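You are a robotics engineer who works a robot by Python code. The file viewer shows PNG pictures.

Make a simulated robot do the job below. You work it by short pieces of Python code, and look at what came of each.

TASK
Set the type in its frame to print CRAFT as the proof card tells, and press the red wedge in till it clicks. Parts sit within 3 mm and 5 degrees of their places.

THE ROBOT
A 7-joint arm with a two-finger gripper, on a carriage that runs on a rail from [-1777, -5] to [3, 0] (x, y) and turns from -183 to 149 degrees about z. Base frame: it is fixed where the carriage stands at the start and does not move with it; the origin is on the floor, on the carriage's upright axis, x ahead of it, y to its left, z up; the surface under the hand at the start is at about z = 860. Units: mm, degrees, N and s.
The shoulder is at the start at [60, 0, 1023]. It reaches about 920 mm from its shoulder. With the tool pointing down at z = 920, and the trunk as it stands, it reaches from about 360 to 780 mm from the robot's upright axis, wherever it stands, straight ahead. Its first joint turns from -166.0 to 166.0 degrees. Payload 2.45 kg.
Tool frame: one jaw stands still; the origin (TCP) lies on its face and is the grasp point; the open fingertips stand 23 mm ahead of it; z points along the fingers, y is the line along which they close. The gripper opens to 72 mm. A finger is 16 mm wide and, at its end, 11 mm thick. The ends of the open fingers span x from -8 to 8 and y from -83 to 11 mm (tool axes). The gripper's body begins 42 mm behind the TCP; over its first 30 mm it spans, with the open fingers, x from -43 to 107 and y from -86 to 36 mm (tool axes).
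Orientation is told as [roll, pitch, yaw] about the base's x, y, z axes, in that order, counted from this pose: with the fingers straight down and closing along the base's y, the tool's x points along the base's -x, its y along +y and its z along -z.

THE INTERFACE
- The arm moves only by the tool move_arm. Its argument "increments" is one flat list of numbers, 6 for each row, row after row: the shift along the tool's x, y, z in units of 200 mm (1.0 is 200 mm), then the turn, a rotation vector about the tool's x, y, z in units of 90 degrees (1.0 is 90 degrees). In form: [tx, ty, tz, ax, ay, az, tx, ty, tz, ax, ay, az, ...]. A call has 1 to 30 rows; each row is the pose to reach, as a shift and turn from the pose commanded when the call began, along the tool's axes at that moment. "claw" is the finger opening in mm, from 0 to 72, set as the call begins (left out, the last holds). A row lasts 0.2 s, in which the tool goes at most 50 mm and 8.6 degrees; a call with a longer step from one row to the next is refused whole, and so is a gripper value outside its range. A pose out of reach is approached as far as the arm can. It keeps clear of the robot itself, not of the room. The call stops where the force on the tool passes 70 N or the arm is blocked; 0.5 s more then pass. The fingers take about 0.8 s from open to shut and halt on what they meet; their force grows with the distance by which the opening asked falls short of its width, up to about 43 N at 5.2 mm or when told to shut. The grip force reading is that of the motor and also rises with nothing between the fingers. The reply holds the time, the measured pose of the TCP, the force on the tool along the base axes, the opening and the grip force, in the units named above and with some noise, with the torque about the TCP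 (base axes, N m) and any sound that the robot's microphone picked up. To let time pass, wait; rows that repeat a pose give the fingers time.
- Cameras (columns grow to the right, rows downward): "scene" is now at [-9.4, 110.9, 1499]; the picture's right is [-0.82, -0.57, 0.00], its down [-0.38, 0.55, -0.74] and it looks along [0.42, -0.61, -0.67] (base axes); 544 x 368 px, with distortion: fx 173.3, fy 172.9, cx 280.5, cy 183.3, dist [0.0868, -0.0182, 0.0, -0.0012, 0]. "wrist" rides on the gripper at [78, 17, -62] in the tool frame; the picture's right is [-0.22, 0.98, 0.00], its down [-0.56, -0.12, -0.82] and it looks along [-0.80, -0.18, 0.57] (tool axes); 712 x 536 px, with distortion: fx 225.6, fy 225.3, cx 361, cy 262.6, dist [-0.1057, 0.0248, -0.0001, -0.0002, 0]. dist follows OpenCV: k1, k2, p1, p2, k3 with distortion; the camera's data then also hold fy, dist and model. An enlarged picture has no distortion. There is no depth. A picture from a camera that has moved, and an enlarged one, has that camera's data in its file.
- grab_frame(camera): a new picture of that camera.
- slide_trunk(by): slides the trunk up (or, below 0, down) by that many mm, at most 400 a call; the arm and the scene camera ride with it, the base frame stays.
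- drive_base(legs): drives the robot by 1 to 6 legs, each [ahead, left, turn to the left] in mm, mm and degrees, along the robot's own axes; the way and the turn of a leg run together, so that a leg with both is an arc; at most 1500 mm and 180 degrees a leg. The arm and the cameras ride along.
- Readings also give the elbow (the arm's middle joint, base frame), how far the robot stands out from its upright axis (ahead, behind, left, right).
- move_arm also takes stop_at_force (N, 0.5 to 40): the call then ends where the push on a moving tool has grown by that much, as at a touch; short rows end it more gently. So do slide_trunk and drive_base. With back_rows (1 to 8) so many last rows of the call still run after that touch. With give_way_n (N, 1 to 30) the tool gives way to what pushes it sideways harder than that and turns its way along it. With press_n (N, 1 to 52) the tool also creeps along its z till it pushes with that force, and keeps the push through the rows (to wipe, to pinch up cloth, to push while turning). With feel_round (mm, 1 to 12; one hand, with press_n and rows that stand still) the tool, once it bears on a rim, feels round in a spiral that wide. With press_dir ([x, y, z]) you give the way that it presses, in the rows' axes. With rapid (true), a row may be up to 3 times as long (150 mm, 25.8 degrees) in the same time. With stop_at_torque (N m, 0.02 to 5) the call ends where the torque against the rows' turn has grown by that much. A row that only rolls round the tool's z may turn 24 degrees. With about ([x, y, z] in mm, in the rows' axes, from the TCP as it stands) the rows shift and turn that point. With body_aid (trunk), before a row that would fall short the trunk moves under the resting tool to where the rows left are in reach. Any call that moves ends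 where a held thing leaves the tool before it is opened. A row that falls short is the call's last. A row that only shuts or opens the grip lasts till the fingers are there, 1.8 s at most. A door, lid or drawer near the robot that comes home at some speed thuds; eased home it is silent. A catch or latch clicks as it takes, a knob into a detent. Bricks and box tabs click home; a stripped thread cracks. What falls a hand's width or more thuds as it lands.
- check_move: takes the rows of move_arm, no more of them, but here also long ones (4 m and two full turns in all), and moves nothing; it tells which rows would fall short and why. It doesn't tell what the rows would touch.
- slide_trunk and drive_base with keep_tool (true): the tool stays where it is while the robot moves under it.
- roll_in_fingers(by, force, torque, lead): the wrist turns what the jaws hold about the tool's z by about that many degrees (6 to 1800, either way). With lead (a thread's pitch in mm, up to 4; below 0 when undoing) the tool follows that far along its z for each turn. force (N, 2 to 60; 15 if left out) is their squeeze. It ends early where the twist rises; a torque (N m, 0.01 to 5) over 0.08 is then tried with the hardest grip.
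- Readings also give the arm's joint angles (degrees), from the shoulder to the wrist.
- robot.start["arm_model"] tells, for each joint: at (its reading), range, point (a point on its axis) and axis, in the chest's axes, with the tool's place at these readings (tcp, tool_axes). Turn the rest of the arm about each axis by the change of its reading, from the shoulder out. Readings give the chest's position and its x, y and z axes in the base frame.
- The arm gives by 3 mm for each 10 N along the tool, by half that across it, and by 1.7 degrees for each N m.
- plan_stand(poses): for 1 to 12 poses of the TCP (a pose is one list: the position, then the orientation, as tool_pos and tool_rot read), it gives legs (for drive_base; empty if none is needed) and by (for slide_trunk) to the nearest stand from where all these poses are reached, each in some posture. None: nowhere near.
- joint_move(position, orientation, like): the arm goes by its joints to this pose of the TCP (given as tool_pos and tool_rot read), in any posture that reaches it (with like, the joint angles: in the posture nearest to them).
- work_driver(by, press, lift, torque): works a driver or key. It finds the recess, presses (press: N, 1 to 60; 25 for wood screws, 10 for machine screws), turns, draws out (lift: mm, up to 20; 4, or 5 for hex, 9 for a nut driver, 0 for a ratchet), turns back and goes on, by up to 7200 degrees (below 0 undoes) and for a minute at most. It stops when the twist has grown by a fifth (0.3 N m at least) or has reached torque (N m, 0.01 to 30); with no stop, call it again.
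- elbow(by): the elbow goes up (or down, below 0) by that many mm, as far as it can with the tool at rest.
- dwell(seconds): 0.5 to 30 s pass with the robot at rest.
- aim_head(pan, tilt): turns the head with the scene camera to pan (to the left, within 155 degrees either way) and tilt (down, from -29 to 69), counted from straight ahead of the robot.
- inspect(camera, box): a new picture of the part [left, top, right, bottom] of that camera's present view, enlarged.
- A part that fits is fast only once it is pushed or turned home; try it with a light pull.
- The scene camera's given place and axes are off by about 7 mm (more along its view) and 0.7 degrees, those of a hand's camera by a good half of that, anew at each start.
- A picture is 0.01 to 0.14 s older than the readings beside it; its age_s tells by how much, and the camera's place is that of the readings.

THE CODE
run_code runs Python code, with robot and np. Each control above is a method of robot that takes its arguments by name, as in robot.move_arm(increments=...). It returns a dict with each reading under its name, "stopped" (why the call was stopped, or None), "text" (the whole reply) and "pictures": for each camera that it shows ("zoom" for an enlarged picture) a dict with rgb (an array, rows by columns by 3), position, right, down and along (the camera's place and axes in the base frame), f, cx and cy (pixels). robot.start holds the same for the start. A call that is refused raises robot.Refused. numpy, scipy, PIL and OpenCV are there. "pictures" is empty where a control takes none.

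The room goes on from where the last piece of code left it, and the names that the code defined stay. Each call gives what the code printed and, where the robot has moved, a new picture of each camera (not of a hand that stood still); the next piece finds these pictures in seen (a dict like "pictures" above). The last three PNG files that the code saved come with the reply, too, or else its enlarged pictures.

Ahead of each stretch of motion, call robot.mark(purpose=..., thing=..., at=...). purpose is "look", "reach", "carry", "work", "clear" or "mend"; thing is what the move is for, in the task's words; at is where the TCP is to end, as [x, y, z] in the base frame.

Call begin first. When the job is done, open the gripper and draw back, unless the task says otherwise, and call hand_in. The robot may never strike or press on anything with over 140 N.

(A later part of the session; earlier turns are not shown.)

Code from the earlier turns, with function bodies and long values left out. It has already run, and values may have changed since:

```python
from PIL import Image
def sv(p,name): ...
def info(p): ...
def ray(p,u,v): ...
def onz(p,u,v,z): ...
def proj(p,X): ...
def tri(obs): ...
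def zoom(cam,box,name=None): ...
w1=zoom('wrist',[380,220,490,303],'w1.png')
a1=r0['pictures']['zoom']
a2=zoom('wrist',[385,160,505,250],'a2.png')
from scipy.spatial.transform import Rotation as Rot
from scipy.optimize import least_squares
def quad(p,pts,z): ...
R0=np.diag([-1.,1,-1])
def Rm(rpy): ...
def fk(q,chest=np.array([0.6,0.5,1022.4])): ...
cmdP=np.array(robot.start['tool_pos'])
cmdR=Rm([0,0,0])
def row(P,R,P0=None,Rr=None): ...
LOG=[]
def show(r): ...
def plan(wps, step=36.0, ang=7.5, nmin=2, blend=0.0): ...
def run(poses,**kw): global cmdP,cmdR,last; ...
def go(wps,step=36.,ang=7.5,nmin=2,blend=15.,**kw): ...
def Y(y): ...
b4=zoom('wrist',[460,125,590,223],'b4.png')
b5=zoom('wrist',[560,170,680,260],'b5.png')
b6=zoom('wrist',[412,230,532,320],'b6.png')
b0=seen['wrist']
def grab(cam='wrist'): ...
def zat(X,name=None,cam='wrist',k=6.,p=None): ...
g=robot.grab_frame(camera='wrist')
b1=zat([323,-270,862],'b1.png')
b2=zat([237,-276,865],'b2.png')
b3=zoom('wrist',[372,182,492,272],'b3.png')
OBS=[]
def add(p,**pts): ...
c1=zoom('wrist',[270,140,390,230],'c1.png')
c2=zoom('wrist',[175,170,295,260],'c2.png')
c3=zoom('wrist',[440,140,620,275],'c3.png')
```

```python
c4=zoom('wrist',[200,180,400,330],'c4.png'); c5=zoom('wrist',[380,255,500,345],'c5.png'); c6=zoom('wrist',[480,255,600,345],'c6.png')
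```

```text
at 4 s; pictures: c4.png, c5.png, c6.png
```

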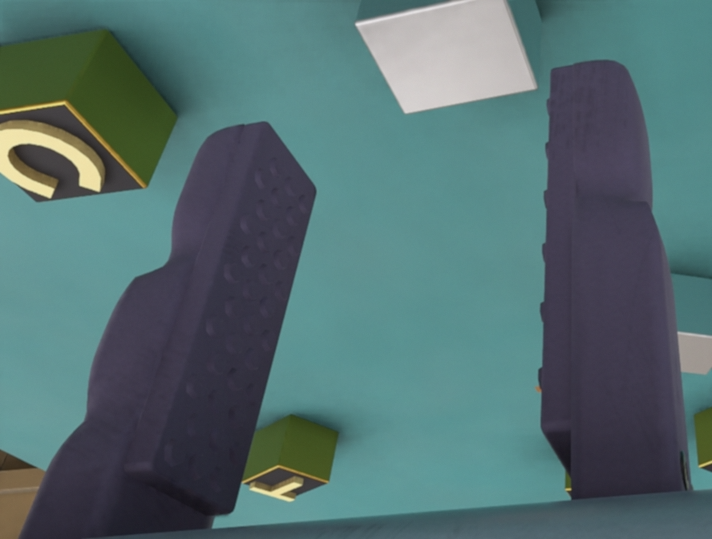

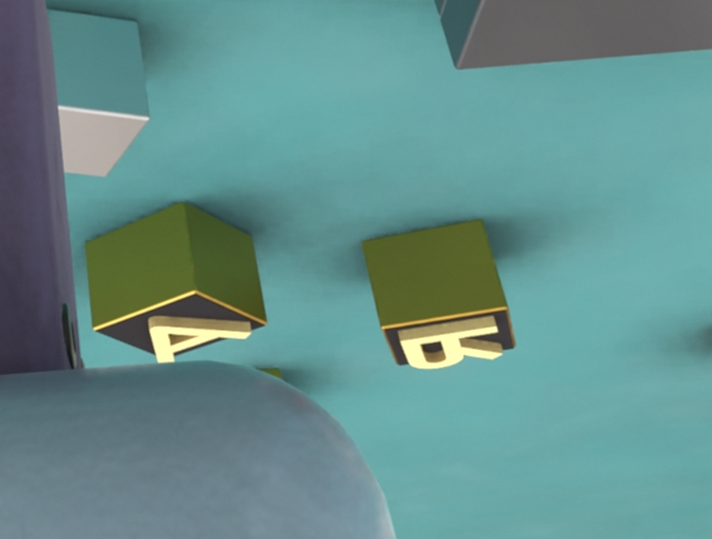

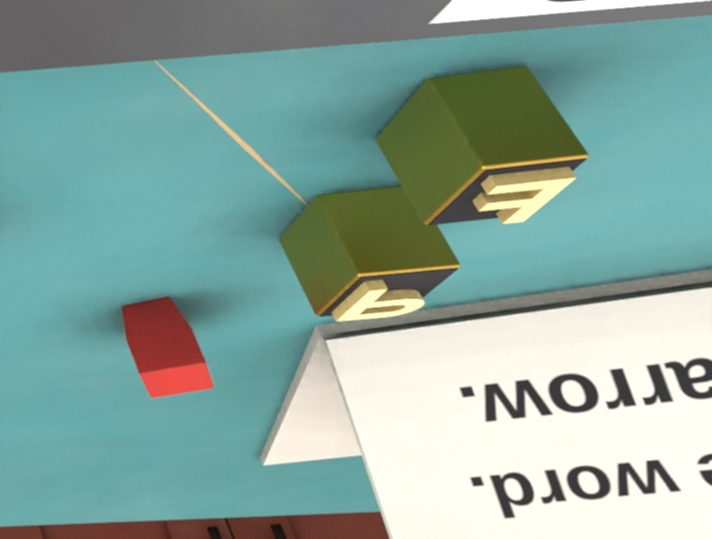

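```python
add(c1,s1a=(249,417),s1b=(166,266),s1c=(414,211),s1d=(472,376),s1b0=(196,151),s1c0=(425,98))
add(b1,s1c0=(423,175))
add(c2,Ca=(217,393),Cb=(71,265),Cc=(262,236),Cd=(389,371),Cb0=(151,150),Cc0=(328,121))
add(b2,Cc0=(461,154))
add(c3,k1=(306,295),k2=(247,393),ar0=(256,352),ar1=(176,320),ar2=(144,398),c1=(197,150),c2=(70,490),l1=(497,390),c10=(161,89),c20=(53,438),l3=(434,452))
add(w1,l3=(204,338))
add(c5,s2c=(150,118),s2d=(106,177),c2=(457,68),Ra=(382,327),Rb=(508,308),Rc=(515,348),Rd=(398,366),Ra0=(362,241),Rb0=(483,220),Aa=(93,329),Ab=(196,291),Ac=(267,323),Aa0=(85,242),Ab0=(184,201))
add(b6,Ra=(84,207),Rb=(177,207),Rc=(149,256),Rd=(61,255),Ra0=(71,145),Rb0=(161,145),Fa=(582,170),Fb=(638,177),Fd=(513,223),Fa0=(552,108),Fb0=(604,112),Wa=(223,358),Wb=(279,355),Wc=(264,390),Wd=(216,393),Wa0=(222,306),Wb0=(259,305),Pa=(440,272),Pb=(499,279),Pd=(388,314),card=(191,526))
add(b3,Aa=(108,427),Ab=(222,402),Ac=(240,461),Ad=(133,483),Aa0=(102,361),Ab0=(212,336))
add(c6,Fa=(483,168),Fb=(588,156),Fd=(425,225),Fa0=(428,79),Fb0=(526,66),Wa=(140,373),Wb=(206,363),Wc=(213,388),Wd=(152,398),Wa0=(122,305),Wb0=(169,297),Pa=(359,275),Pb=(459,266),Pd=(320,316),card=(262,464))
for p,r in ((a2,robot.start),(b1,LOG[0][2]),(c1,LOG[1][2])):
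    Rt=Rm(r['tool_rot']); print(Rt.T@(p['position']-r['tool_pos']), np.round(Rt.T@np.array([p['right'],p['down'],p['along']]).T,4).T.tolist(), fk(r['joint angles'],np.array(r['chest position']))[0]-r['tool_pos'])
def camR(p):
    U,_,Vt=np.linalg.svd(np.array([p['right'],p['down'],p['along']]).T); return U@Vt
def key(p): return tuple(np.round(p['position'],0))
def corr(p,m,v=None):
    R=camR(p); pos=p['position']+R@m[:3]; R=R@Rot.from_rotvec(m[3:6],degrees=True).as_matrix()
    if v is not None: pos=pos+v[:3]; R=Rot.from_rotvec(v[3:],degrees=True).as_matrix()@R
    q=dict(p); q.update(position=pos,right=R[:,0],down=R[:,1],along=R[:,2]); return q
def BA(sp=.3,sa=.06,verbose=True):
    global M,PT,VC
    names=[k for k in dict.fromkeys(o[0] for o in OBS) if len({key(o[1]) for o in OBS if o[0]==k})>1]
    views=list(dict.fromkeys(key(o[1]) for o in OBS)); O=[o for o in OBS if o[0] in names]
    pics={id(o[1]):o[1] for o in O}
    x0=np.r_[np.zeros(6+6*len(views)),np.concatenate([tri([o[1:] for o in O if o[0]==k])[0] for k in names])]
    nv=6+6*len(views); flat=[names.index(k) for k in ('k1','k2','k3','k4','c1','c2','c3','c4') if k in names]
    def f(x):
        V=x[6:nv].reshape(-1,6);X=x[nv:].reshape(-1,3)
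        C={i:corr(p,x[:6],V[views.index(key(p))]) for i,p in pics.items()}
        e=[(proj(C[id(p)],X[names.index(k)])-(u,v))/1.5 for k,p,u,v in O]
        return np.r_[np.concatenate(e),x[:3]/3,x[3:6]/.4,V[:,:3].ravel()/sp,V[:,3:].ravel()/sa,(X[flat,2]-X[flat,2].mean())/.15]
    s=least_squares(f,x0,loss='soft_l1',f_scale=1.5); M=s.x[:6]; PT=dict(zip(names,s.x[nv:].reshape(-1,3))); VC=dict(zip(views,s.x[6:nv].reshape(-1,6)))
    sd=np.sqrt(np.diag(np.linalg.inv(s.jac.T@s.jac)))
    e=f(s.x)[:2*len(O)].reshape(-1,2)*1.5
    print('mount',M,'sd',sd[:6],'rms px',np.sqrt((e**2).mean()).round(2),[(O[i][0],e[i].round(1)) for i in np.argsort(-np.abs(e).max(1))[:4]])
    for v in views: print(' view',np.array(v),VC[v])
    if verbose:
        for k in names: print(k,PT[k])
BA()
```

```text
[ 77.1  18.  -63. ] [[-0.2189, 0.9757, -0.0004], [-0.5598, -0.126, -0.819], [-0.7991, -0.1791, 0.5738]] [ 0.01  0.69 -0.09]
[ 75.74  19.32 -63.57] [[-0.2166, 0.9762, 0.0006], [-0.5598, -0.1237, -0.8193], [-0.7998, -0.1777, 0.5734]] [ 1.52 -0.81  0.86]
[ 78.38  18.85 -60.66] [[-0.2172, 0.9762, -0.0007], [-0.5604, -0.1253, -0.8186], [-0.7992, -0.1775, 0.5743]] [ 0.82  0.67 -1.32]
mount [ 1.79  0.58  0.85 -0.44  0.36 -0.02] sd [1.6  2.62 2.1  0.11 0.25 0.21] rms px 0.5 [('Wa', array([1.3, 2.2])), ('Fb0', array([1.3, 2.1])), ('k1', array([ 1.5, -1.1])), ('c1', array([1.5, 0.7]))]
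 view [ -23. -393. 1186.] [ 0.06  0.    0.12  0.   -0.03  0.01]
 view [ 242. -230. 1063.] [-0.15  0.12 -0.15  0.05 -0.   -0.04]
 view [ 355. -190.  983.] [ 0.08 -0.12  0.03 -0.01  0.02  0.04]
s1a [ 307.35 -278.8   877.36]
s1b [ 306.67 -259.16  877.4 ]
s1c [ 331.83 -258.    877.48]
s1d [ 332.6  -277.79  877.54]
s1b0 [ 306.62 -259.07  857.92]
Ca [ 224.54 -285.65  878.68]
Cb [ 225.06 -262.9   878.75]
Cc [ 250.24 -263.33  878.81]
Cd [ 249.78 -286.05  878.76]
Cb0 [ 225.2  -262.87  857.77]
s2a [ 332.75 -377.37  877.55]
s2b [ 340.91 -359.81  876.73]
s2c [ 363.63 -369.7   877.31]
s2d [ 355.61 -387.35  877.77]
k1 [ 442.52 -306.65  875.9 ]
k2 [ 441.34 -333.88  875.96]
k3 [ 613.97 -340.04  875.91]
k4 [ 615.64 -313.09  875.91]
ar0 [ 438.16 -320.12  876.41]
ar1 [ 420.38 -308.23  876.32]
ar2 [ 419.45 -330.56  876.6 ]
c1 [ 413.89 -271.51  875.85]
c2 [ 410.45 -366.17  875.92]
c3 [ 642.35 -375.19  875.92]
c4 [ 645.57 -280.24  875.91]
l1 [ 492.21 -342.14  876.8 ]
l2 [ 561.51 -344.52  877.38]
c10 [ 414.05 -271.47  858.2 ]
c20 [ 410.15 -366.71  858.7 ]
s1c0 [ 331.73 -258.15  857.77]
Cc0 [ 250.41 -263.3   857.95]
l3 [ 491.34 -364.46  876.75]
Ra [ 410.12 -464.31  878.75]
Rb [ 434.33 -457.72  878.94]
Rc [ 440.18 -481.09  879.19]
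Rd [ 416.06 -487.52  879.21]
Ra0 [ 409.99 -464.11  858.36]
Rb0 [ 434.41 -457.71  858.48]
Aa [ 348.93 -453.44  878.76]
Ab [ 370.79 -437.01  878.88]
Ac [ 385.76 -457.51  878.68]
Aa0 [ 348.97 -453.33  858.16]
Ab0 [ 371.   -437.02  858.43]
Fa [ 524.31 -414.56  879.04]
Fb [ 540.95 -413.22  878.97]
Fd [ 526.62 -439.46  879.14]
Fa0 [ 524.47 -414.48  858.68]
Fb0 [ 540.99 -413.14  858.3 ]
Wa [ 503.76 -536.71  875.87]
Wb [ 516.33 -525.66  877.89]
Wc [ 526.05 -547.73  878.46]
Wd [ 512.4  -555.09  878.12]
Wa0 [ 503.71 -531.1   858.14]
Wb0 [ 514.41 -526.23  858.62]
Pa [ 526.85 -466.64  878.65]
Pb [ 546.11 -465.02  878.8 ]
Pd [ 529.05 -490.96  879.12]
card [ 611.2  -714.16  860.8 ]
at 4 s; pictures: none, as the robot has not moved
```

```python
RN=Rot.from_matrix([Rm(r['tool_rot']).T@camR(p) for p,r in ((a2,robot.start),(b1,LOG[0][2]),(c1,LOG[1][2]))]).mean().as_matrix()
for p,(P,R,r) in ((b1,LOG[0]),(c1,LOG[1])):
    Pf,Rf=fk(r['joint angles'],np.array(r['chest position']))
    Rt=camR(p)@RN.T
    print('vs cmd',Rt.T@(p['position']-P),'vs fk',Rt.T@(p['position']-Pf),Rot.from_matrix(Rt@R0).as_euler('xyz',degrees=True))
TN=np.array([77.6,17.4,-62.4])
def toolpose(p):
    Rt=camR(p)@RN.T; return p['position']-Rt@TN,Rt
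def intool(p):
    q=dict(p); q.update(position=TN,right=RN[:,0],down=RN[:,1],along=RN[:,2]); return q
for m in (np.zeros(6),M):
    print([onz(corr(intool(p),m),u,v,23) for p,u,v in ((c1,493,341),(c2,577,265),(c2,655,372))])
Image.fromarray(c2['rgb'][230:539,400:712]).resize((936,927),Image.BICUBIC).save('t1.png')
Image.fromarray(c1['rgb'][300:539,440:712]).resize((816,717),Image.BICUBIC).save('t2.png')
```

```text
vs cmd [ 77.29  18.04 -63.01] vs fk [ 77.13  18.38 -62.75] [ -0.15   0.18 -61.94]
vs cmd [ 79.41  18.53 -61.31] vs fk [ 77.75  18.08 -61.93] [ -0.26   0.13 -88.98]
[array([12.82, -0.93, 23.  ]), array([ 12.84, -43.84,  23.  ]), array([ -2.14, -43.84,  23.  ])]
[array([10.25,  0.96, 23.  ]), array([ 10.09, -42.15,  23.  ]), array([ -5.08, -42.16,  23.  ])]
at 4 s; pictures: t1.png, t2.png
```

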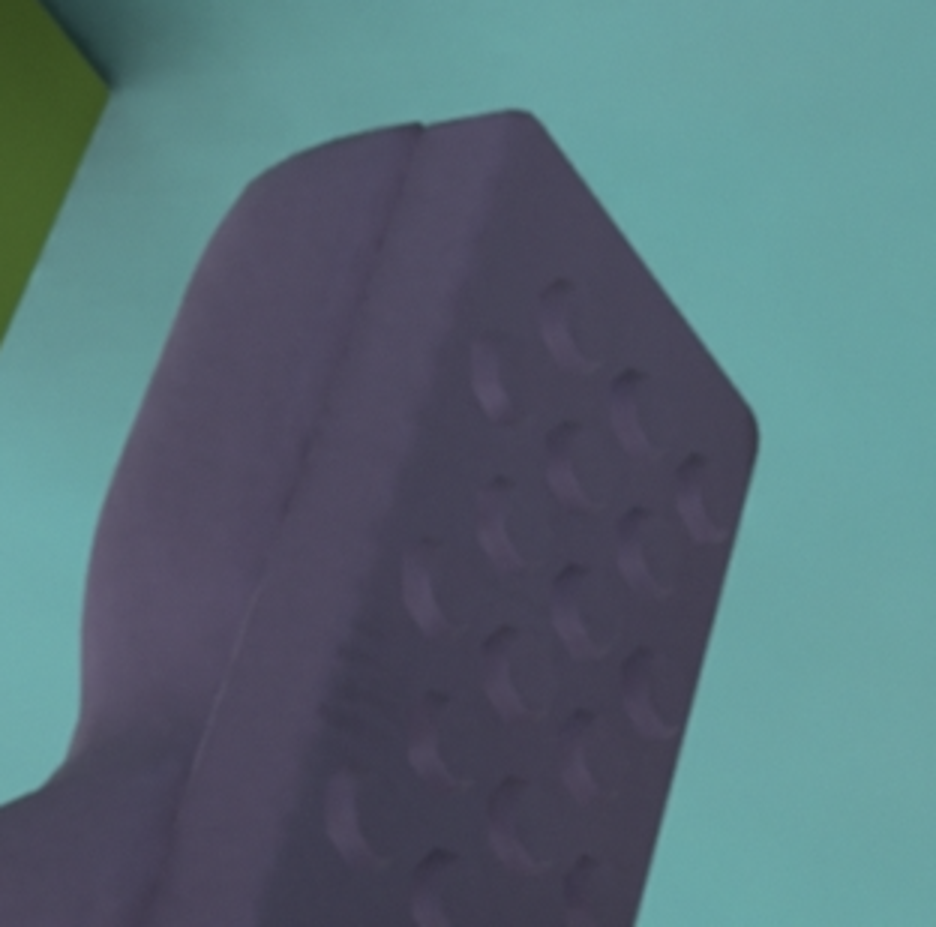

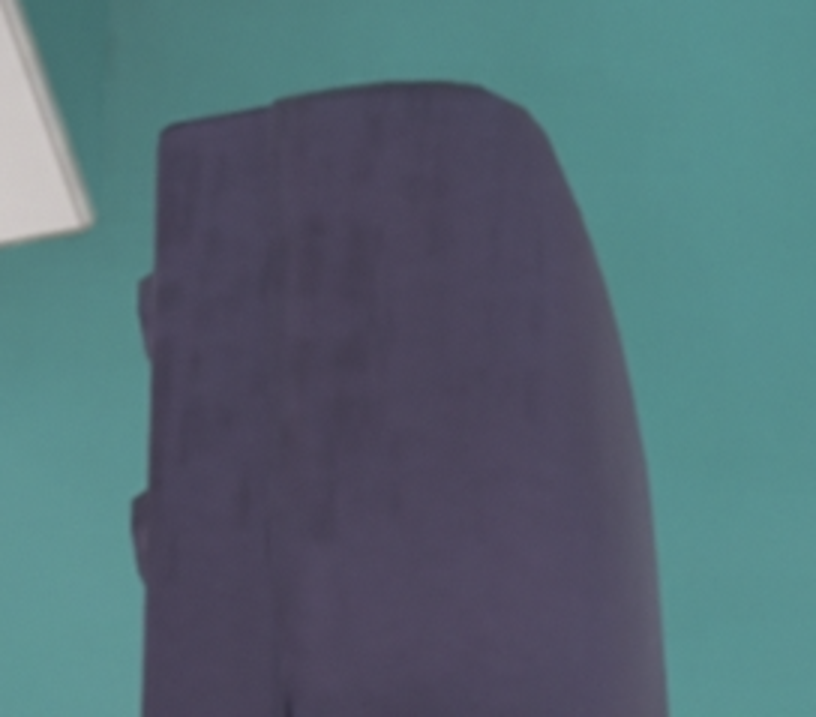

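```python
TN=np.array([77.55,17.5,-62.4])
FING=[(c1,493,341,(7.6,.45,23)),(c2,577,265,(7.6,-42.55,23)),(c2,655,372,(-7.6,-42.55,23))]
from scipy.sparse import lil_matrix
def BA(sp=.25,sa=.05,verbose=True):
    global M,PT,VC
    names=[k for k in dict.fromkeys(o[0] for o in OBS) if len({key(o[1]) for o in OBS if o[0]==k})>1]
    O=[o for o in OBS if o[0] in names]; views=list(dict.fromkeys(key(o[1]) for o in O))
    pics={id(o[1]):o[1] for o in O}
    x0=np.r_[M,np.zeros(6*len(views)),np.concatenate([tri([(corr(o[1],M),*o[2:]) for o in O if o[0]==k])[0] for k in names])]
    nv=6+6*len(views); flat=[names.index(k) for k in ('k1','k2','k3','k4','c1','c2','c3','c4') if k in names]
    vi={i:views.index(key(p)) for i,p in pics.items()}; ni=[names.index(o[0]) for o in O]
    def f(x):
        V=x[6:nv].reshape(-1,6);X=x[nv:].reshape(-1,3)
        C={i:corr(p,x[:6],V[vi[i]]) for i,p in pics.items()}
        e=[(proj(C[id(p)],X[j])-(u,v))/1.2 for j,(k,p,u,v) in zip(ni,O)]
        g=[(proj(corr(intool(p),x[:6]),Xt)-(u,v))/4 for p,u,v,Xt in FING]
        return np.r_[np.concatenate(e),np.concatenate(g),x[:3]/3,x[3:6]/.4,V[:,:3].ravel()/sp,V[:,3:].ravel()/sa,(X[flat,2]-X[flat,2].mean())/.15]
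    s=least_squares(f,x0,loss='soft_l1',f_scale=1.5); M=s.x[:6]; PT=dict(zip(names,s.x[nv:].reshape(-1,3))); VC=dict(zip(views,s.x[6:nv].reshape(-1,6)))
    sd=np.sqrt(np.diag(np.linalg.inv(s.jac.T@s.jac)))
    e=f(s.x)[:2*len(O)].reshape(-1,2)*1.2
    print('mount',M,'sd',sd[:6],'rms px',np.sqrt((e**2).mean()).round(2),[(O[i][0],e[i].round(1)) for i in np.argsort(-np.abs(e).max(1))[:4]])
    for v in views: print(' view',np.array(v),VC[v])
    if verbose:
        for k in names: print(k,PT[k],end='; ')
BA()
def C_(p): return corr(p,M,VC.get(key(p)))
print([onz(corr(intool(p),M),u,v,23) for p,u,v,_ in FING])
print(quad(C_(c1),[(249,417),(166,266),(414,211),(472,376)],np.mean([PT[k][2] for k in('s1a','s1b','s1c','s1d')])), toolpose(c1)[0])
```

```text
mount [ 2.24  2.37  2.05 -0.37  0.24 -0.04] sd [0.43 0.35 1.02 0.08 0.1  0.11] rms px 0.5 [('Wa', array([1.3, 2.4])), ('Fb0', array([1.3, 2.3])), ('k1', array([ 1.4, -1.1])), ('k2', array([-1.4,  0.2]))]
 view [ -23. -393. 1186.] [ 0.06 -0.05  0.04 -0.   -0.01  0.01]
 view [ 242. -230. 1063.] [-0.28  0.19 -0.24  0.05 -0.   -0.06]
 view [ 355. -190.  983.] [ 0.19 -0.13  0.17 -0.03  0.02  0.04]
s1a [ 307.51 -280.25  878.77]; s1b [ 306.86 -260.7   878.83]; s1c [ 331.9  -259.59  878.88]; s1d [ 332.63 -279.28  878.92]; s1b0 [ 306.78 -260.59  859.43]; Ca [ 225.09 -286.94  880.16]; Cb [ 225.64 -264.3   880.24]; Cc [ 250.7  -264.77  880.29]; Cd [ 250.22 -287.38  880.22]; Cb0 [ 225.75 -264.26  859.35]; s2a [ 332.61 -378.34  878.94]; s2b [ 340.75 -360.88  878.11]; s2c [ 363.38 -370.79  878.57]; s2d [ 355.37 -388.35  879.01]; k1 [ 441.99 -308.18  877.09]; k2 [ 440.74 -335.27  877.18]; k3 [ 612.04 -341.58  877.1 ]; k4 [ 613.77 -314.79  877.1 ]; ar0 [ 437.61 -321.58  877.62]; ar1 [ 419.93 -309.72  877.57]; ar2 [ 418.97 -331.93  877.84];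 c1 [ 413.59 -273.2   877.04]; c2 [ 409.97 -367.35  877.11]; c3 [ 640.09 -376.54  877.11]; c4 [ 643.51 -282.19  877.1 ]; l1 [ 491.38 -343.58  877.9 ]; l2 [ 560.2  -346.03  878.44]; c10 [ 413.69 -273.12  859.53]; c20 [ 409.65 -367.89  859.99]; s1c0 [ 331.78 -259.71  859.27]; Cc0 [ 250.84 -264.71  859.53]; l3 [ 490.46 -365.76  877.86]; Ra [ 409.52 -465.09  879.79]; Rb [ 433.62 -458.58  879.95]; Rc [ 439.42 -481.86  880.17]; Rd [ 415.4  -488.23  880.21]; Ra0 [ 409.36 -464.9   859.48]; Rb0 [ 433.69 -458.59  859.57]; Aa [ 348.63 -454.19  879.88]; Ab [ 370.41 -437.85  880.  ]; Ac [ 385.27 -458.29  879.76]; Aa0 [ 348.64 -454.08  859.37]; Ab0 [ 370.59 -437.86  859.64]; Fa [ 523.27 -415.76  879.99]; Fb [ 539.84 -414.46  879.89]; Fd [ 525.52 -440.55  880.05]; Fa0 [ 523.41 -415.68  859.71]; Fb0 [ 539.94 -414.46  859.28]; Wa [ 502.7  -537.49  876.69]; Wb [ 515.16 -526.37  878.73]; Wc [ 524.82 -548.37  879.25]; Wd [ 511.21 -555.68  878.93]; Wa0 [ 502.58 -531.77  859.06]; Wb0 [ 513.24 -526.93  859.53]; Pa [ 525.71 -467.62  879.54]; Pb [ 544.9  -466.04  879.66]; Pd [ 527.87 -491.83  879.97]; card [ 609.38 -714.32  861.34]; [array([ 7.76,  0.73, 23.  ]), array([  7.62, -42.77,  23.  ]), array([ -7.66, -42.79,  23.  ])]
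(array([ 319.7, -269.9,  878.9]), [(19.4, 91.9), (25.1, 2.4), (19.7, -88.0), (25.1, -178.2)]) [ 339.   -268.12  920.91]
at 4 s; pictures: none, as the robot has not moved
```

```python
# slot floor height from the inner corner
o,d=ray(C_(b5),233,358); t=np.dot(PT['k3'][:2]-o[:2],d[:2])/np.dot(d[:2],d[:2]); print('floor',o+t*d)
def where():
    g=grab(); P,R=toolpose(g); print('tool(cam)',P,Rot.from_matrix(R@R0).as_euler('xyz',degrees=True),'minus cmd',P-cmdP); return P,R,g
robot.mark(purpose='reach',thing='first spacer',at=[334,-270,895])
r=go([([333.9,-270.5,895.0],Y(-88))],step=14)
P,R,g=where()
d1=zoom('wrist',[240,150,400,270],'d1.png')
```

```text
floor [ 612.1  -341.4   867.49]
{'stopped': None, 'clock': 5.4, 'tool_pos': [334.6, -269.7, 895.0], 'tool_rot': [-0.1, 0.1, -88.3], 'force': [-0.4, 0.6, 0.7], 'ft_torque': [-0.03, -0.02, -0.03], 'finger_gap': 42.1, 'grip_force': 0.0, 'joint angles': [44.0, 28.2, -0.6, 129.2, -6.3, 26.4, 36.6], 'chest position': [0.6, 0.5, 1022.0]}
  extra {"joints allow a turn about the tool's z of": [280.0, -260.0]}
tool(cam) [ 335.07 -269.86  895.37] [ -0.31   0.1  -88.22] minus cmd [1.17 0.64 0.37]
at 5 s; pictures: scene, wrist, d1.png
```

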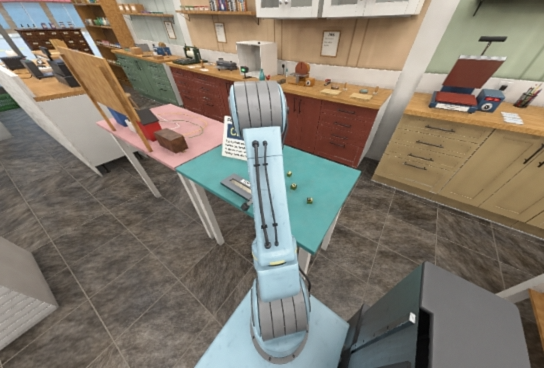

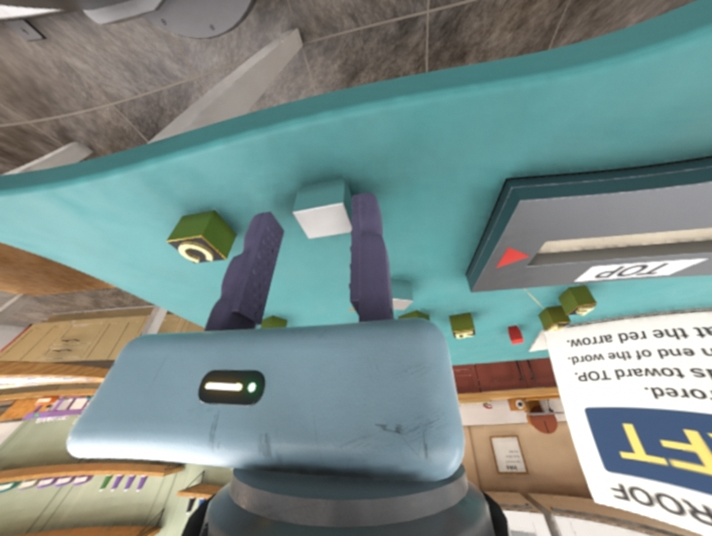

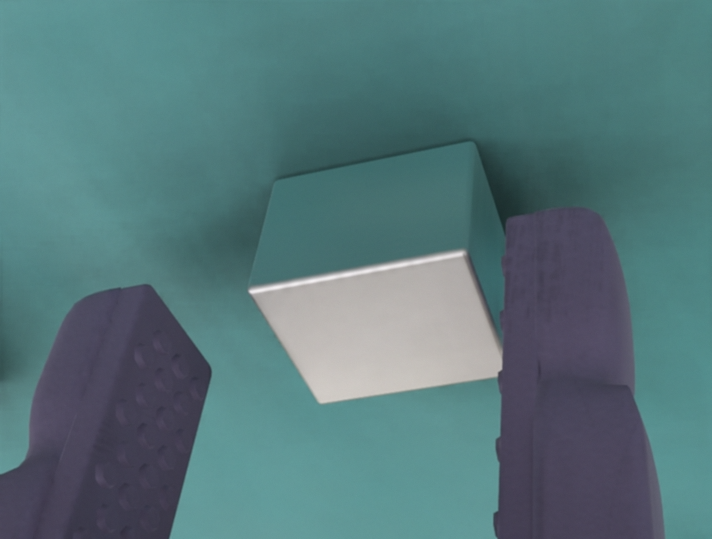

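```python
add(d1,s1a=(320,404),s1b=(248,291),s1c=(467,250),s1b0=(274,181),s1c0=(474,139))
d2=zoom('wrist',[455,165,635,300],'d2.png'); d3=zoom('wrist',[440,280,560,370],'d3.png')
robot.mark(purpose='reach',thing='first spacer',at=[334,-270,895])
r=run([(cmdP,cmdR)],claw=21.5)
P,R,g=where()
d4=zoom('wrist',[240,150,400,270],'d4.png')
```

```text
{'stopped': None, 'clock': 6.3, 'tool_pos': [334.6, -269.7, 895.0], 'tool_rot': [-0.1, 0.1, -88.3], 'force': [-0.1, 0.2, 0.1], 'ft_torque': [0.04, 0.01, 0.0], 'finger_gap': 24.6, 'grip_force': 23.9, 'joint angles': [44.0, 28.2, -0.6, 129.2, -6.3, 26.4, 36.7], 'chest position': [0.6, 0.5, 1022.0]}
  extra {'mean force': [0.11, 0.04, 0.12], "joints allow a turn about the tool's z of": [280.0, -260.0]}
tool(cam) [ 335.07 -269.97  895.37] [ -0.31   0.09 -88.23] minus cmd [1.17 0.53 0.37]
at 6 s; pictures: scene, wrist, d2.png, d3.png, d4.png
```

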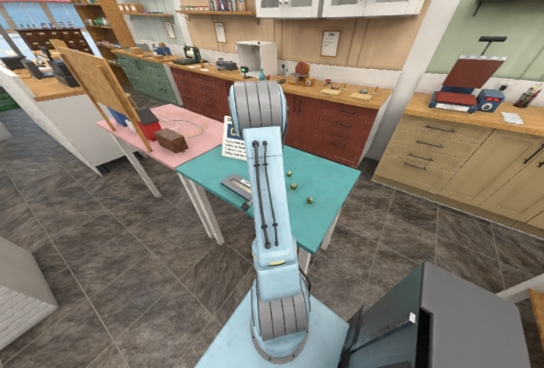

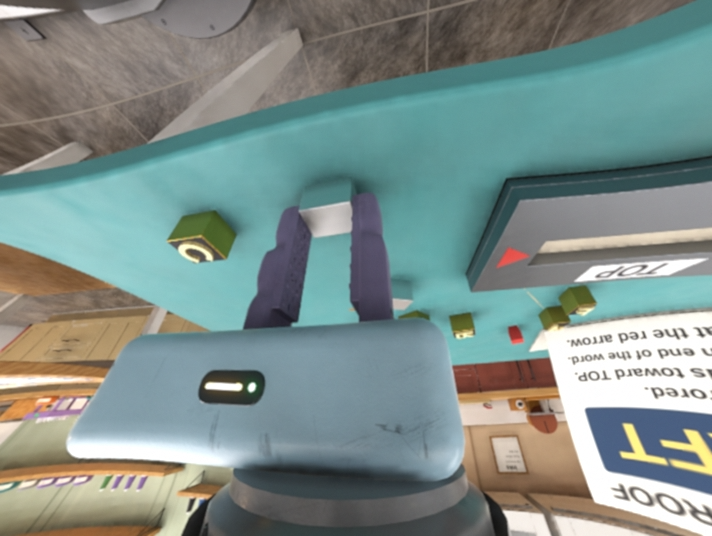

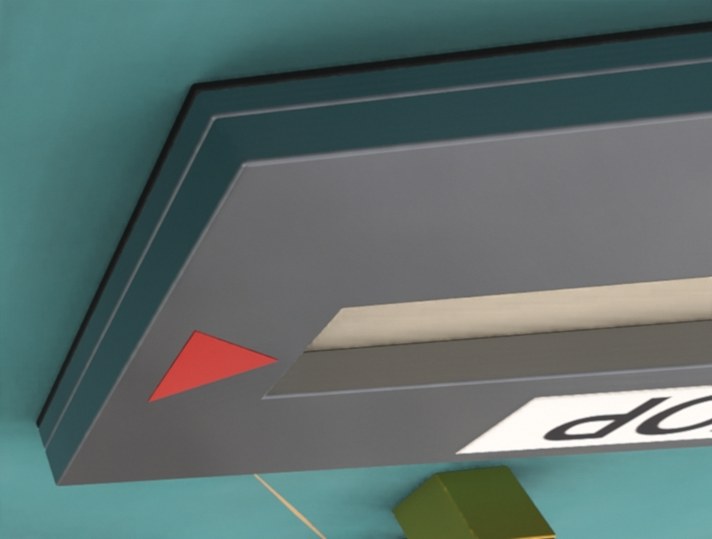

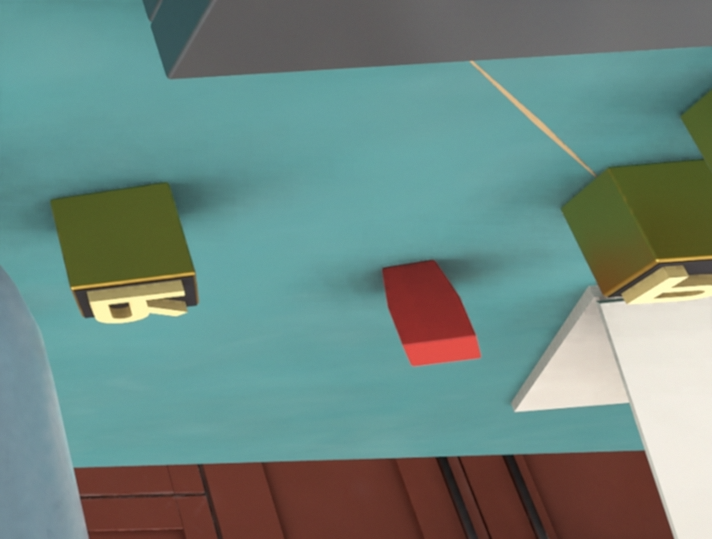

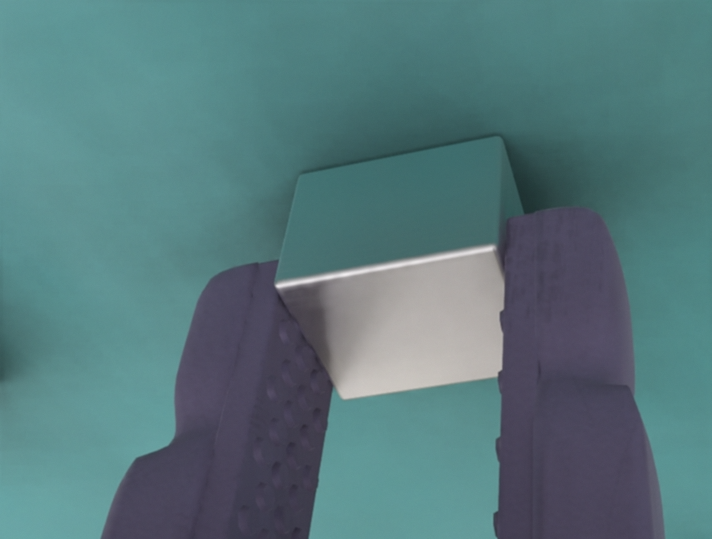

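```python
add(d2,k1=(342,307),k2=(261,400),ar0=(279,360),ar1=(195,330),ar2=(148,402),c1=(243,164),c2=(58,485),l1=(535,397),c10=(193,84),c20=(37,427),l3=(454,454))
add(d3,Ra=(71,289),Rb=(195,273),Ra0=(51,200),Rb0=(168,182),c2=(169,78),Wa=(402,341),Wb=(476,333),Wc=(481,357),Wd=(413,365),Wa0=(383,268),Wb0=(434,260))
def T_(p): return corr(intool(p),M)
print([onz(T_(d4),u,v,z) for u,v,z in ((275,285,16.5),(497,245,16.5),(342,400,16.5),(300,174,35.9),(500,135,35.9))])
SY=-2.25
robot.mark(purpose='carry',thing='first spacer',at=[603,-315,903])
r=go([([335,-270,935],Y(-88)),([440,-295,950],Y(-40)),([560,-313.5,945],Y(SY))],blend=25)
P,R,g=where()
e1=zat([612,-328,877],'e1.png',k=4.5); e2=zat([520,-340,877],'e2.png',k=3.5); e3=zat([532,-428,872],'e3.png',k=5)
```

```text
[array([  9.41, -24.94,  16.5 ]), array([ 9.52,  0.26, 16.5 ]), array([-10.18, -25.07,  16.5 ]), array([  9.48, -24.92,  35.9 ]), array([ 9.42,  0.1 , 35.9 ])]
{'stopped': None, 'clock': 9.5, 'tool_pos': [560.7, -313.9, 946.0], 'tool_rot': [-0.3, -0.2, -2.2], 'force': [0.6, -0.5, -1.2], 'ft_torque': [0.0, 0.01, -0.01], 'finger_gap': 24.6, 'grip_force': 23.7, 'joint angles': [44.0, 45.0, 20.0, 83.1, -34.7, 64.0, -34.5], 'chest position': [0.6, 0.6, 1021.9]}
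  extra {"joints allow a turn about the tool's z of": [320.0, -150.0]}
tool(cam) [ 560.99 -315.28  945.74] [-0.23 -0.2  -2.32] minus cmd [ 0.99 -1.78  0.74]
at 10 s; pictures: scene, wrist, e1.png, e2.png, e3.png
```

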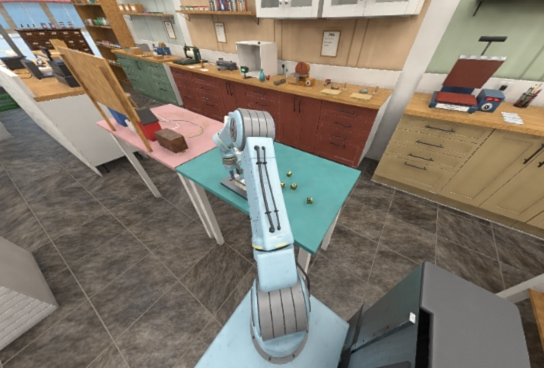

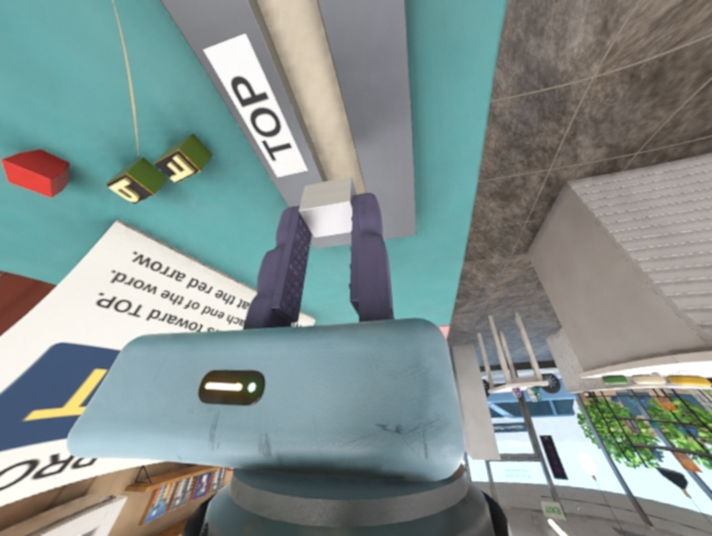

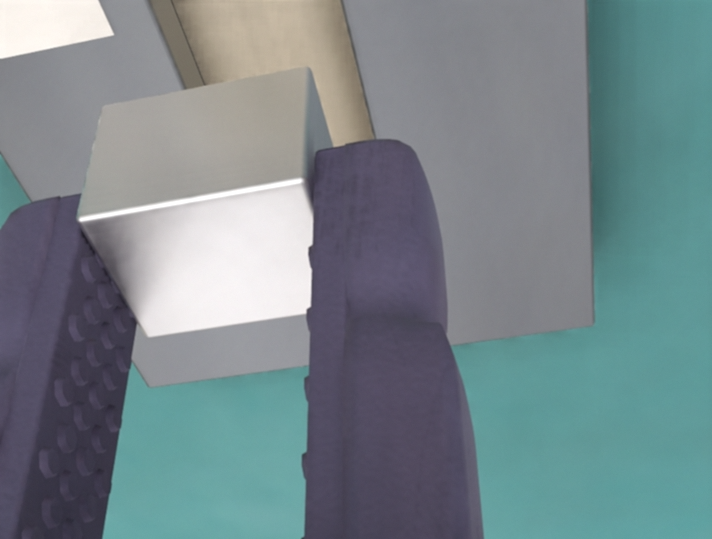

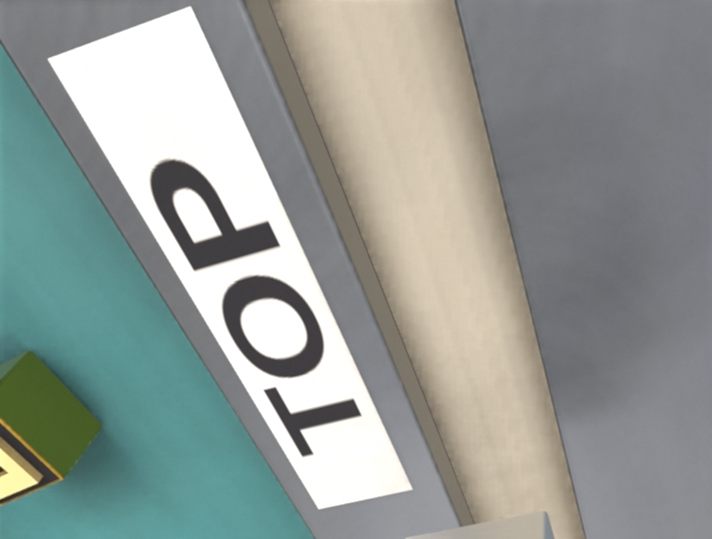

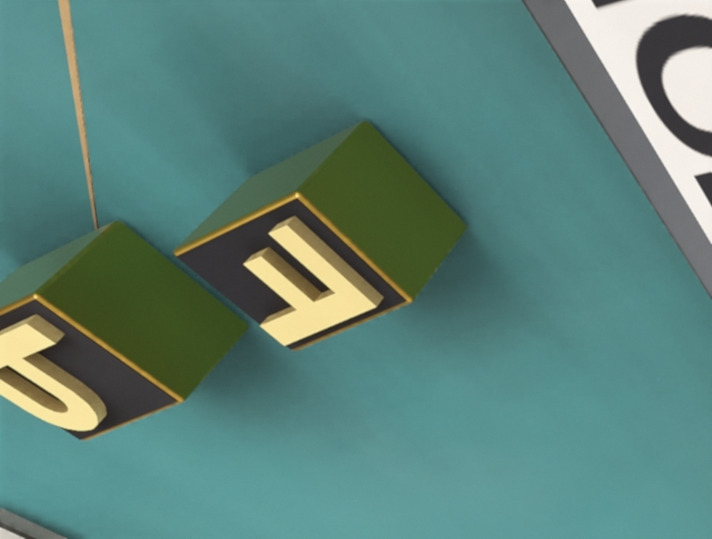

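```python
add(e1,c3=(149,387),c4=(595,324),l2=(114,35))
add(e2,l1=(191,6),l3=(47,60),l2=(413,490),l4=(319,509))
add(w1,l4=(202,418))
add(e3,Fa=(298,192),Fb=(413,300),Fc=(293,350),Fd=(173,253),Fa0=(367,119),Fb0=(468,225),Pa=(36,295),Pb=(185,401))
BA()
e4=zoom('wrist',[0,125,120,215],'e4.png'); e5=zoom('wrist',[80,150,200,240],'e5.png')
```

```text
mount [ 2.44  2.44  2.71 -0.33  0.13  0.12] sd [0.23 0.3  0.44 0.06 0.06 0.07] rms px 0.52 [('Wa', array([1.6, 2.6])), ('Fb0', array([1.4, 2.1])), ('c20', array([-0.8, -2. ])), ('k1', array([ 1.7, -1.3]))]
 view [ -23. -393. 1186.] [ 0.    0.04  0.03  0.01 -0.01  0.02]
 view [ 242. -230. 1063.] [-0.39  0.05 -0.27  0.04  0.   -0.05]
 view [ 355. -190.  983.] [ 0.16 -0.55  0.46 -0.03  0.07  0.05]
 view [ 350. -192.  958.] [ 0.09  0.1  -0.03 -0.01 -0.04 -0.02]
 view [ 484. -294. 1008.] [ 0.04  0.13 -0.07 -0.    0.01  0.01]
s1a [ 307.52 -280.79  879.04]; s1b [ 306.92 -261.29  879.15]; s1c [ 331.91 -260.27  879.14]; s1d [ 332.55 -279.89  879.21]; s1b0 [ 306.81 -261.15  859.96]; Ca [ 225.36 -287.2   880.39]; Cb [ 225.98 -264.63  880.5 ]; Cc [ 250.95 -265.18  880.55]; Cd [ 250.39 -287.71  880.47]; Cb0 [ 226.09 -264.58  859.67]; s2a [ 332.31 -378.74  879.03]; s2b [ 340.47 -361.34  878.23]; s2c [ 362.92 -371.24  878.79]; s2d [ 354.89 -388.73  879.21]; k1 [ 441.38 -309.02  877.41]; k2 [ 440.02 -336.09  877.56]; k3 [ 611.03 -342.9   877.42]; k4 [ 612.88 -316.2   877.43]; ar0 [ 437.18 -322.42  877.87]; ar1 [ 419.51 -310.52  877.81]; ar2 [ 418.51 -332.69  878.03]; c1 [ 413.26 -274.09  877.39]; c2 [ 409.37 -367.9   877.42]; c3 [ 639.12 -377.98  877.43]; c4 [ 643.   -283.82  877.41]; l1 [ 490.66 -344.57  878.09]; l2 [ 560.49 -347.61  878.15]; c10 [ 413.36 -273.99  859.9 ]; c20 [ 409.05 -368.44  860.58]; s1c0 [ 331.79 -260.39  859.62]; Cc0 [ 251.1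  -265.11  859.86]; l3 [ 489.76 -366.86  877.97]; Ra [ 408.41 -465.03  880.2 ]; Rb [ 432.62 -458.93  880.13]; Rc [ 438.34 -482.08  880.42]; Rd [ 414.38 -488.35  880.44]; Ra0 [ 408.43 -465.    859.88]; Rb0 [ 432.64 -458.84  859.85]; Aa [ 347.95 -454.22  880.1 ]; Ab [ 369.7  -438.02  880.24]; Ac [ 384.45 -458.43  879.99]; Aa0 [ 347.97 -454.09  859.67]; Ab0 [ 369.89 -438.    859.95]; Fa [ 522.17 -416.5   880.23]; Fb [ 538.6  -415.16  880.2 ]; Fd [ 524.17 -441.12  880.45]; Fa0 [ 521.96 -416.12  860.32]; Fb0 [ 538.5  -415.03  859.83]; Wa [ 501.39 -537.79  876.96]; Wb [ 514.19 -527.35  878.52]; Wc [ 523.54 -548.99  879.31]; Wd [ 509.85 -556.13  879.01]; Wa0 [ 500.97 -531.65  859.68]; Wb0 [ 511.75 -527.25  859.81]; Pa [ 523.95 -467.65  880.08]; Pb [ 543.57 -466.6   879.84]; Pd [ 526.46 -492.31  880.25]; card [ 606.97 -714.16  861.64]; l4 [ 559.68 -369.69  877.98];
at 10 s; pictures: e4.png, e5.png
```

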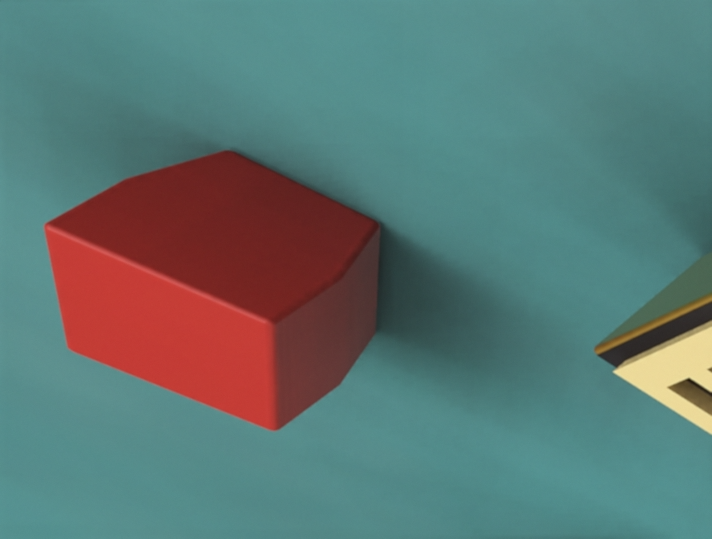

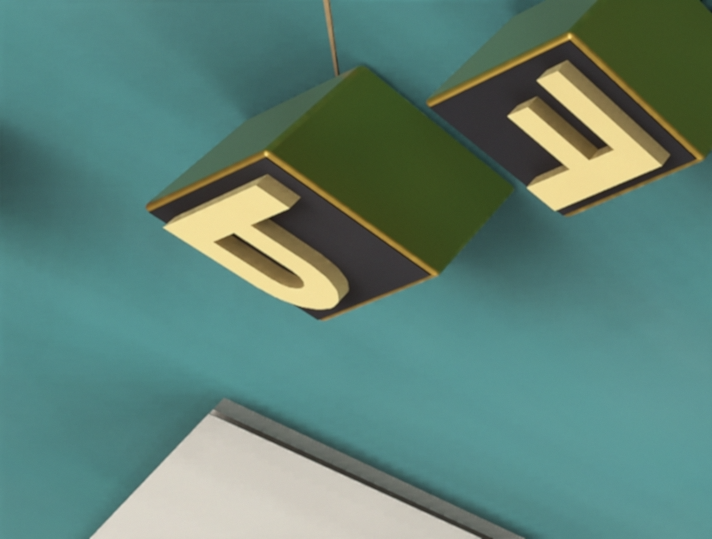

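```python
OBS[:]=[o for o in OBS if not (o[0]=='Wa' and o[1] is b6)]
add(e4,Wa=(275,322),Wb=(274,432),Wc=(68,349),Wd=(44,226),Wa0=(381,224),Wb0=(377,331),Wd0=(229,150))
BA(verbose=False)
def poly(ks):
    P=np.array([PT[k] for k in ks]); e=np.roll(P,-1,0)-P
    print(ks[0],P.mean(0),[(round(float(np.linalg.norm(x[:2])),1),round(float(np.degrees(np.arctan2(x[1],x[0]))),1)) for x in e])
for ks in (['Wa','Wb','Wc','Wd'],['Wa0','Wb0'],['k1','k2','k3','k4'],['c1','c2','c3','c4'],['Ra','Rb','Rc','Rd'],['Ca','Cb','Cc','Cd'],['Aa','Ab','Ac'],['Fa','Fb','Fd'],['s1a','s1b','s1c','s1d'],['s2a','s2b','s2c','s2d']): poly(ks)
print('T',quad(C_(a1),[(353,247),(413,306),(358,347),(298,291)],880.3))
print('Wd0',onz(C_(e4),229,150,859.8),PT['Wa0'])
SY=-2.45; U=np.array([np.cos(np.radians(SY)),np.sin(np.radians(SY)),0]); N=np.array([-U[1],U[0],0]); Z=np.array([0,0,1.])
FC=np.mean([PT[k] for k in ('c1','c2','c3','c4')],0); ZF=FC[2]
def S(X): d=np.array(X)-FC; return np.array([d@U,d@N,d[2]])
for k in ('c1','c2','c3','c4','k1','k2','k3','k4','ar0','l1','l2','l3','l4'): print(k,S(PT[k]))
print('edges',[S(onz(C_(e2),u,v,ZF)) for u,v in ((245,0),(461,525),(457,0),(584,538))])
print('held',[onz(T_(e1),u,v,z) for u,v,z in ((78,218,16.2),(305,178,16.2),(149,338,16.2),(103,106,35.6),(308,66,35.6))])
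```

```text
mount [ 2.34  2.49  2.75 -0.3   0.15  0.14] sd [0.23 0.3  0.44 0.07 0.06 0.07] rms px 6.24 [('Wa', array([  0.2, -45.5])), ('Wc', array([-10.5,  40.1])), ('Wa', array([  4.5, -35.6])), ('Wd', array([ 24.3, -32.1]))]
 view [ -23. -393. 1186.] [ 0.    0.01  0.03  0.   -0.02  0.02]
 view [ 242. -230. 1063.] [-0.33  0.13 -0.35  0.02  0.01 -0.06]
 view [ 355. -190.  983.] [ 0.11 -0.55  0.45 -0.04  0.06  0.06]
 view [ 350. -192.  958.] [ 0.09  0.08 -0.01  0.01 -0.04 -0.01]
 view [ 484. -294. 1008.] [ 0.05  0.1  -0.05  0.02  0.02 -0.01]
Wa [ 511.39 -541.64  878.09] [(14.5, 66.3), (28.7, 124.7), (8.0, -169.4), (39.9, -62.6)]
Wa0 [ 517.48 -549.46  852.24] [(9.7, -32.6), (9.7, 147.4)]
k1 [ 526.27 -326.01  877.51] [(27.1, -92.9), (171.1, -2.3), (26.8, 86.0), (171.7, 177.6)]
c1 [ 526.08 -325.9   877.47] [(93.8, -92.4), (229.8, -2.5), (94.2, 87.6), (229.9, 177.6)]
Ra [ 423.44 -473.57  880.27] [(25.0, 14.2), (23.8, -76.1), (24.8, -165.3), (24.0, 104.4)]
Ca [ 238.21 -276.16  880.45] [(22.6, 88.4), (25.0, -1.2), (22.5, -91.4), (25.0, 178.8)]
Aa [ 367.37 -450.17  880.07] [(27.1, 36.7), (25.2, -54.1), (36.7, 173.4)]
Fa [ 528.2  -424.08  880.4 ] [(16.4, 4.8), (29.7, -119.0), (24.7, 94.6)]
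s1a [ 319.71 -270.52  879.18] [(19.5, 91.8), (25.0, 2.3), (19.6, -88.1), (25.0, -177.9)]
s2a [ 347.65 -374.97  878.8 ] [(19.2, 64.9), (24.5, -23.8), (19.2, -114.6), (24.7, 156.1)]
T (array([ 195.9, -439.6,  880.3]), [(25.0, 29.5), (20.7, -60.8), (25.0, -151.1), (20.5, 119.0)])
Wd0 [ 500.61 -531.66  859.8 ] [ 513.4  -546.84  847.44]
c1 [-114.99   46.96   -0.02]
c2 [-114.85  -46.88   -0.01]
c3 [114.93 -47.12   0.03]
c4 [114.91  47.04   0.01]
k1 [-85.39  13.27  -0.01]
k2 [-85.6  -13.82   0.14]
k3 [ 85.54 -13.32   0.01]
k4 [86.26 13.42  0.02]
ar0 [-89.01  -0.29   0.45]
l1 [-34.63 -20.14   0.69]
l2 [ 35.17 -20.18   0.79]
l3 [-34.58 -42.43   0.57]
l4 [ 35.32 -42.28   0.55]
edges [array([-33.58, -13.36,   0.  ]), array([ 46.13, -13.55,   0.  ]), array([-27.72,  13.29,   0.  ]), array([55.41, 12.69,  0.  ])]
held [array([  9.77, -24.42,  16.2 ]), array([ 9.65,  0.3 , 16.2 ]), array([ -9.9 , -24.44,  16.2 ]), array([  9.46, -24.64,  35.6 ]), array([ 9.31,  0.1 , 35.6 ])]
at 10 s; pictures: none, as the robot has not moved
```

```python
OBS[:]=[o for o in OBS if o[1] is not e4]
add(e4,Wb=(275,322),Wc=(274,432),Wd=(68,349),Wa=(44,226),Wb0=(381,224),Wc0=(377,331),Wa0=(229,150))
BA(verbose=False)
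for ks in (['Wa','Wb','Wc','Wd'],['Wa0','Wb0']): poly(ks)
print('Wc0',onz(C_(e4),377,331,859.8),PT['Wa0'],PT['Wb0'])
def under(p,u,v,X):
    o,d=ray(p,u,v); t=np.dot(X[:2]-o[:2],d[:2])/np.dot(d[:2],d[:2]); return o+t*d
print('bend',under(C_(e4),124,180,PT['Wa']),under(C_(e4),341,277,PT['Wb']),under(C_(e4),340,385,PT['Wc']))
FC=np.mean([PT[k] for k in ('c1','c2','c3','c4')],0); ZF=FC[2]; print(FC)
for k in ('c1','c2','c3','c4','k1','k2','k3','k4'): print(k,S(PT[k]))
print('edges',[S(onz(C_(e2),u,v,ZF)) for u,v in ((245,0),(461,525),(457,0),(584,538))],[S(onz(C_(e1),u,v,ZF)) for u,v in ((149,0),(186,89),(342,0),(376,138))])
print('card',onz(C_(e5),226,399,860))
e6=zoom('wrist',[0,300,240,520],'e6.png')
```

```text
mount [ 2.36  2.4   2.64 -0.35  0.16  0.12] sd [0.23 0.3  0.43 0.06 0.06 0.07] rms px 0.53 [('Wa', array([-0.3,  3.2])), ('Fb0', array([1.3, 2.2])), ('c20', array([-0.8, -2.1])), ('k1', array([ 1.7, -1.3]))]
 view [ -23. -393. 1186.] [-0.    0.03  0.    0.01  0.    0.02]
 view [ 242. -230. 1063.] [-0.37  0.06 -0.27  0.05  0.01 -0.06]
 view [ 355. -190.  983.] [ 0.15 -0.53  0.47 -0.04  0.07  0.04]
 view [ 350. -192.  958.] [ 0.08  0.12 -0.03 -0.02 -0.05 -0.03]
 view [ 484. -294. 1008.] [ 0.04  0.11 -0.04  0.01 -0.    0.03]
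Wa [ 511.33 -540.68  879.38] [(16.0, 27.2), (24.9, -66.2), (15.5, -156.9), (23.8, 114.9)]
Wa0 [ 506.31 -529.16  860.02] [(11.8, 22.6), (11.8, -157.4)]
Wc0 [ 521.73 -549.14  859.8 ] [ 500.86 -531.42  860.07] [ 511.76 -526.9   859.97]
bend [ 499.09 -533.25  869.51] [ 513.41 -525.91  869.64] [ 523.63 -548.72  869.52]
[ 526.15 -325.82  877.57]
c1 [-115.08   46.97   -0.03]
c2 [-114.92  -46.92    0.01]
c3 [115.08 -47.14   0.02]
c4 [114.92  47.09   0.  ]
k1 [-85.49  13.28  -0.01]
k2 [-85.68 -13.82   0.15]
k3 [ 85.53 -13.29   0.01]
k4 [86.23 13.46  0.02]
edges [array([-33.59, -13.42,   0.  ]), array([ 46.15, -13.57,   0.  ]), array([-27.76,  13.22,   0.  ]), array([55.41, 12.68,  0.  ])] [array([ 31.59, -13.53,   0.  ]), array([ 46.48, -13.49,   0.  ]), array([37.43, 13.12,  0.  ]), array([61.68, 13.23,  0.  ])]
card [ 562.63 -559.03  860.  ]
at 10 s; pictures: e6.png
```

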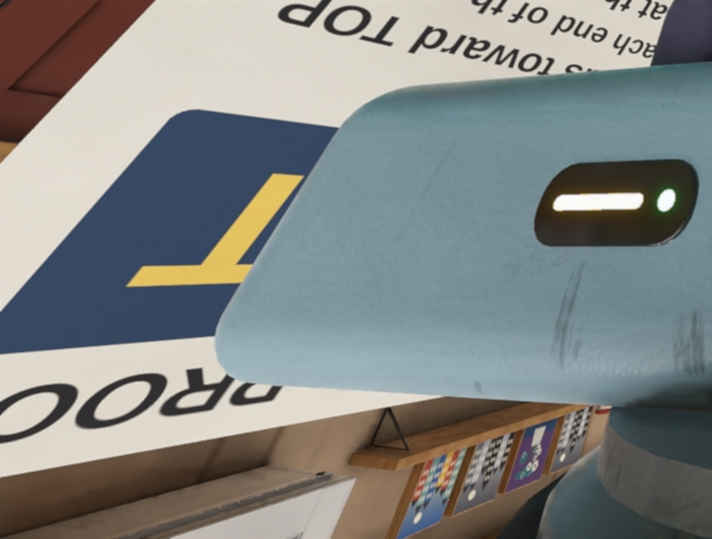

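```python
def B(s,n,z): return np.array([FC[0],FC[1],0])+s*U+n*N+z*Z
robot.mark(purpose='carry',thing='first spacer',at=[float(x) for x in B(75.1,12.15,903.4).round()])
r=go([(B(74,12.6,932),Y(SY)),(B(74.5,12.6,917.5),Y(SY))],step=20)
P,R,g=where(); print(S(P))
f1=zoom('wrist',[250,110,430,245],'f1.png')
```

```text
{'stopped': None, 'clock': 11.0, 'tool_pos': [601.1, -315.4, 919.7], 'tool_rot': [-0.1, -0.3, -2.5], 'force': [-0.4, -0.9, 0.2], 'ft_torque': [0.02, 0.01, 0.03], 'finger_gap': 24.6, 'grip_force': 23.6, 'joint angles': [40.3, 51.5, 18.7, 74.3, -35.7, 66.4, -34.3], 'chest position': [0.5, 0.5, 1021.9]}
  extra {"joints allow a turn about the tool's z of": [310.0, -150.0]}
tool(cam) [ 602.94 -315.37  918.74] [-0.22 -0.27 -2.4 ] minus cmd [1.81 1.04 1.24]
[76.26 13.71 41.17]
at 11 s; pictures: scene, wrist, f1.png
```

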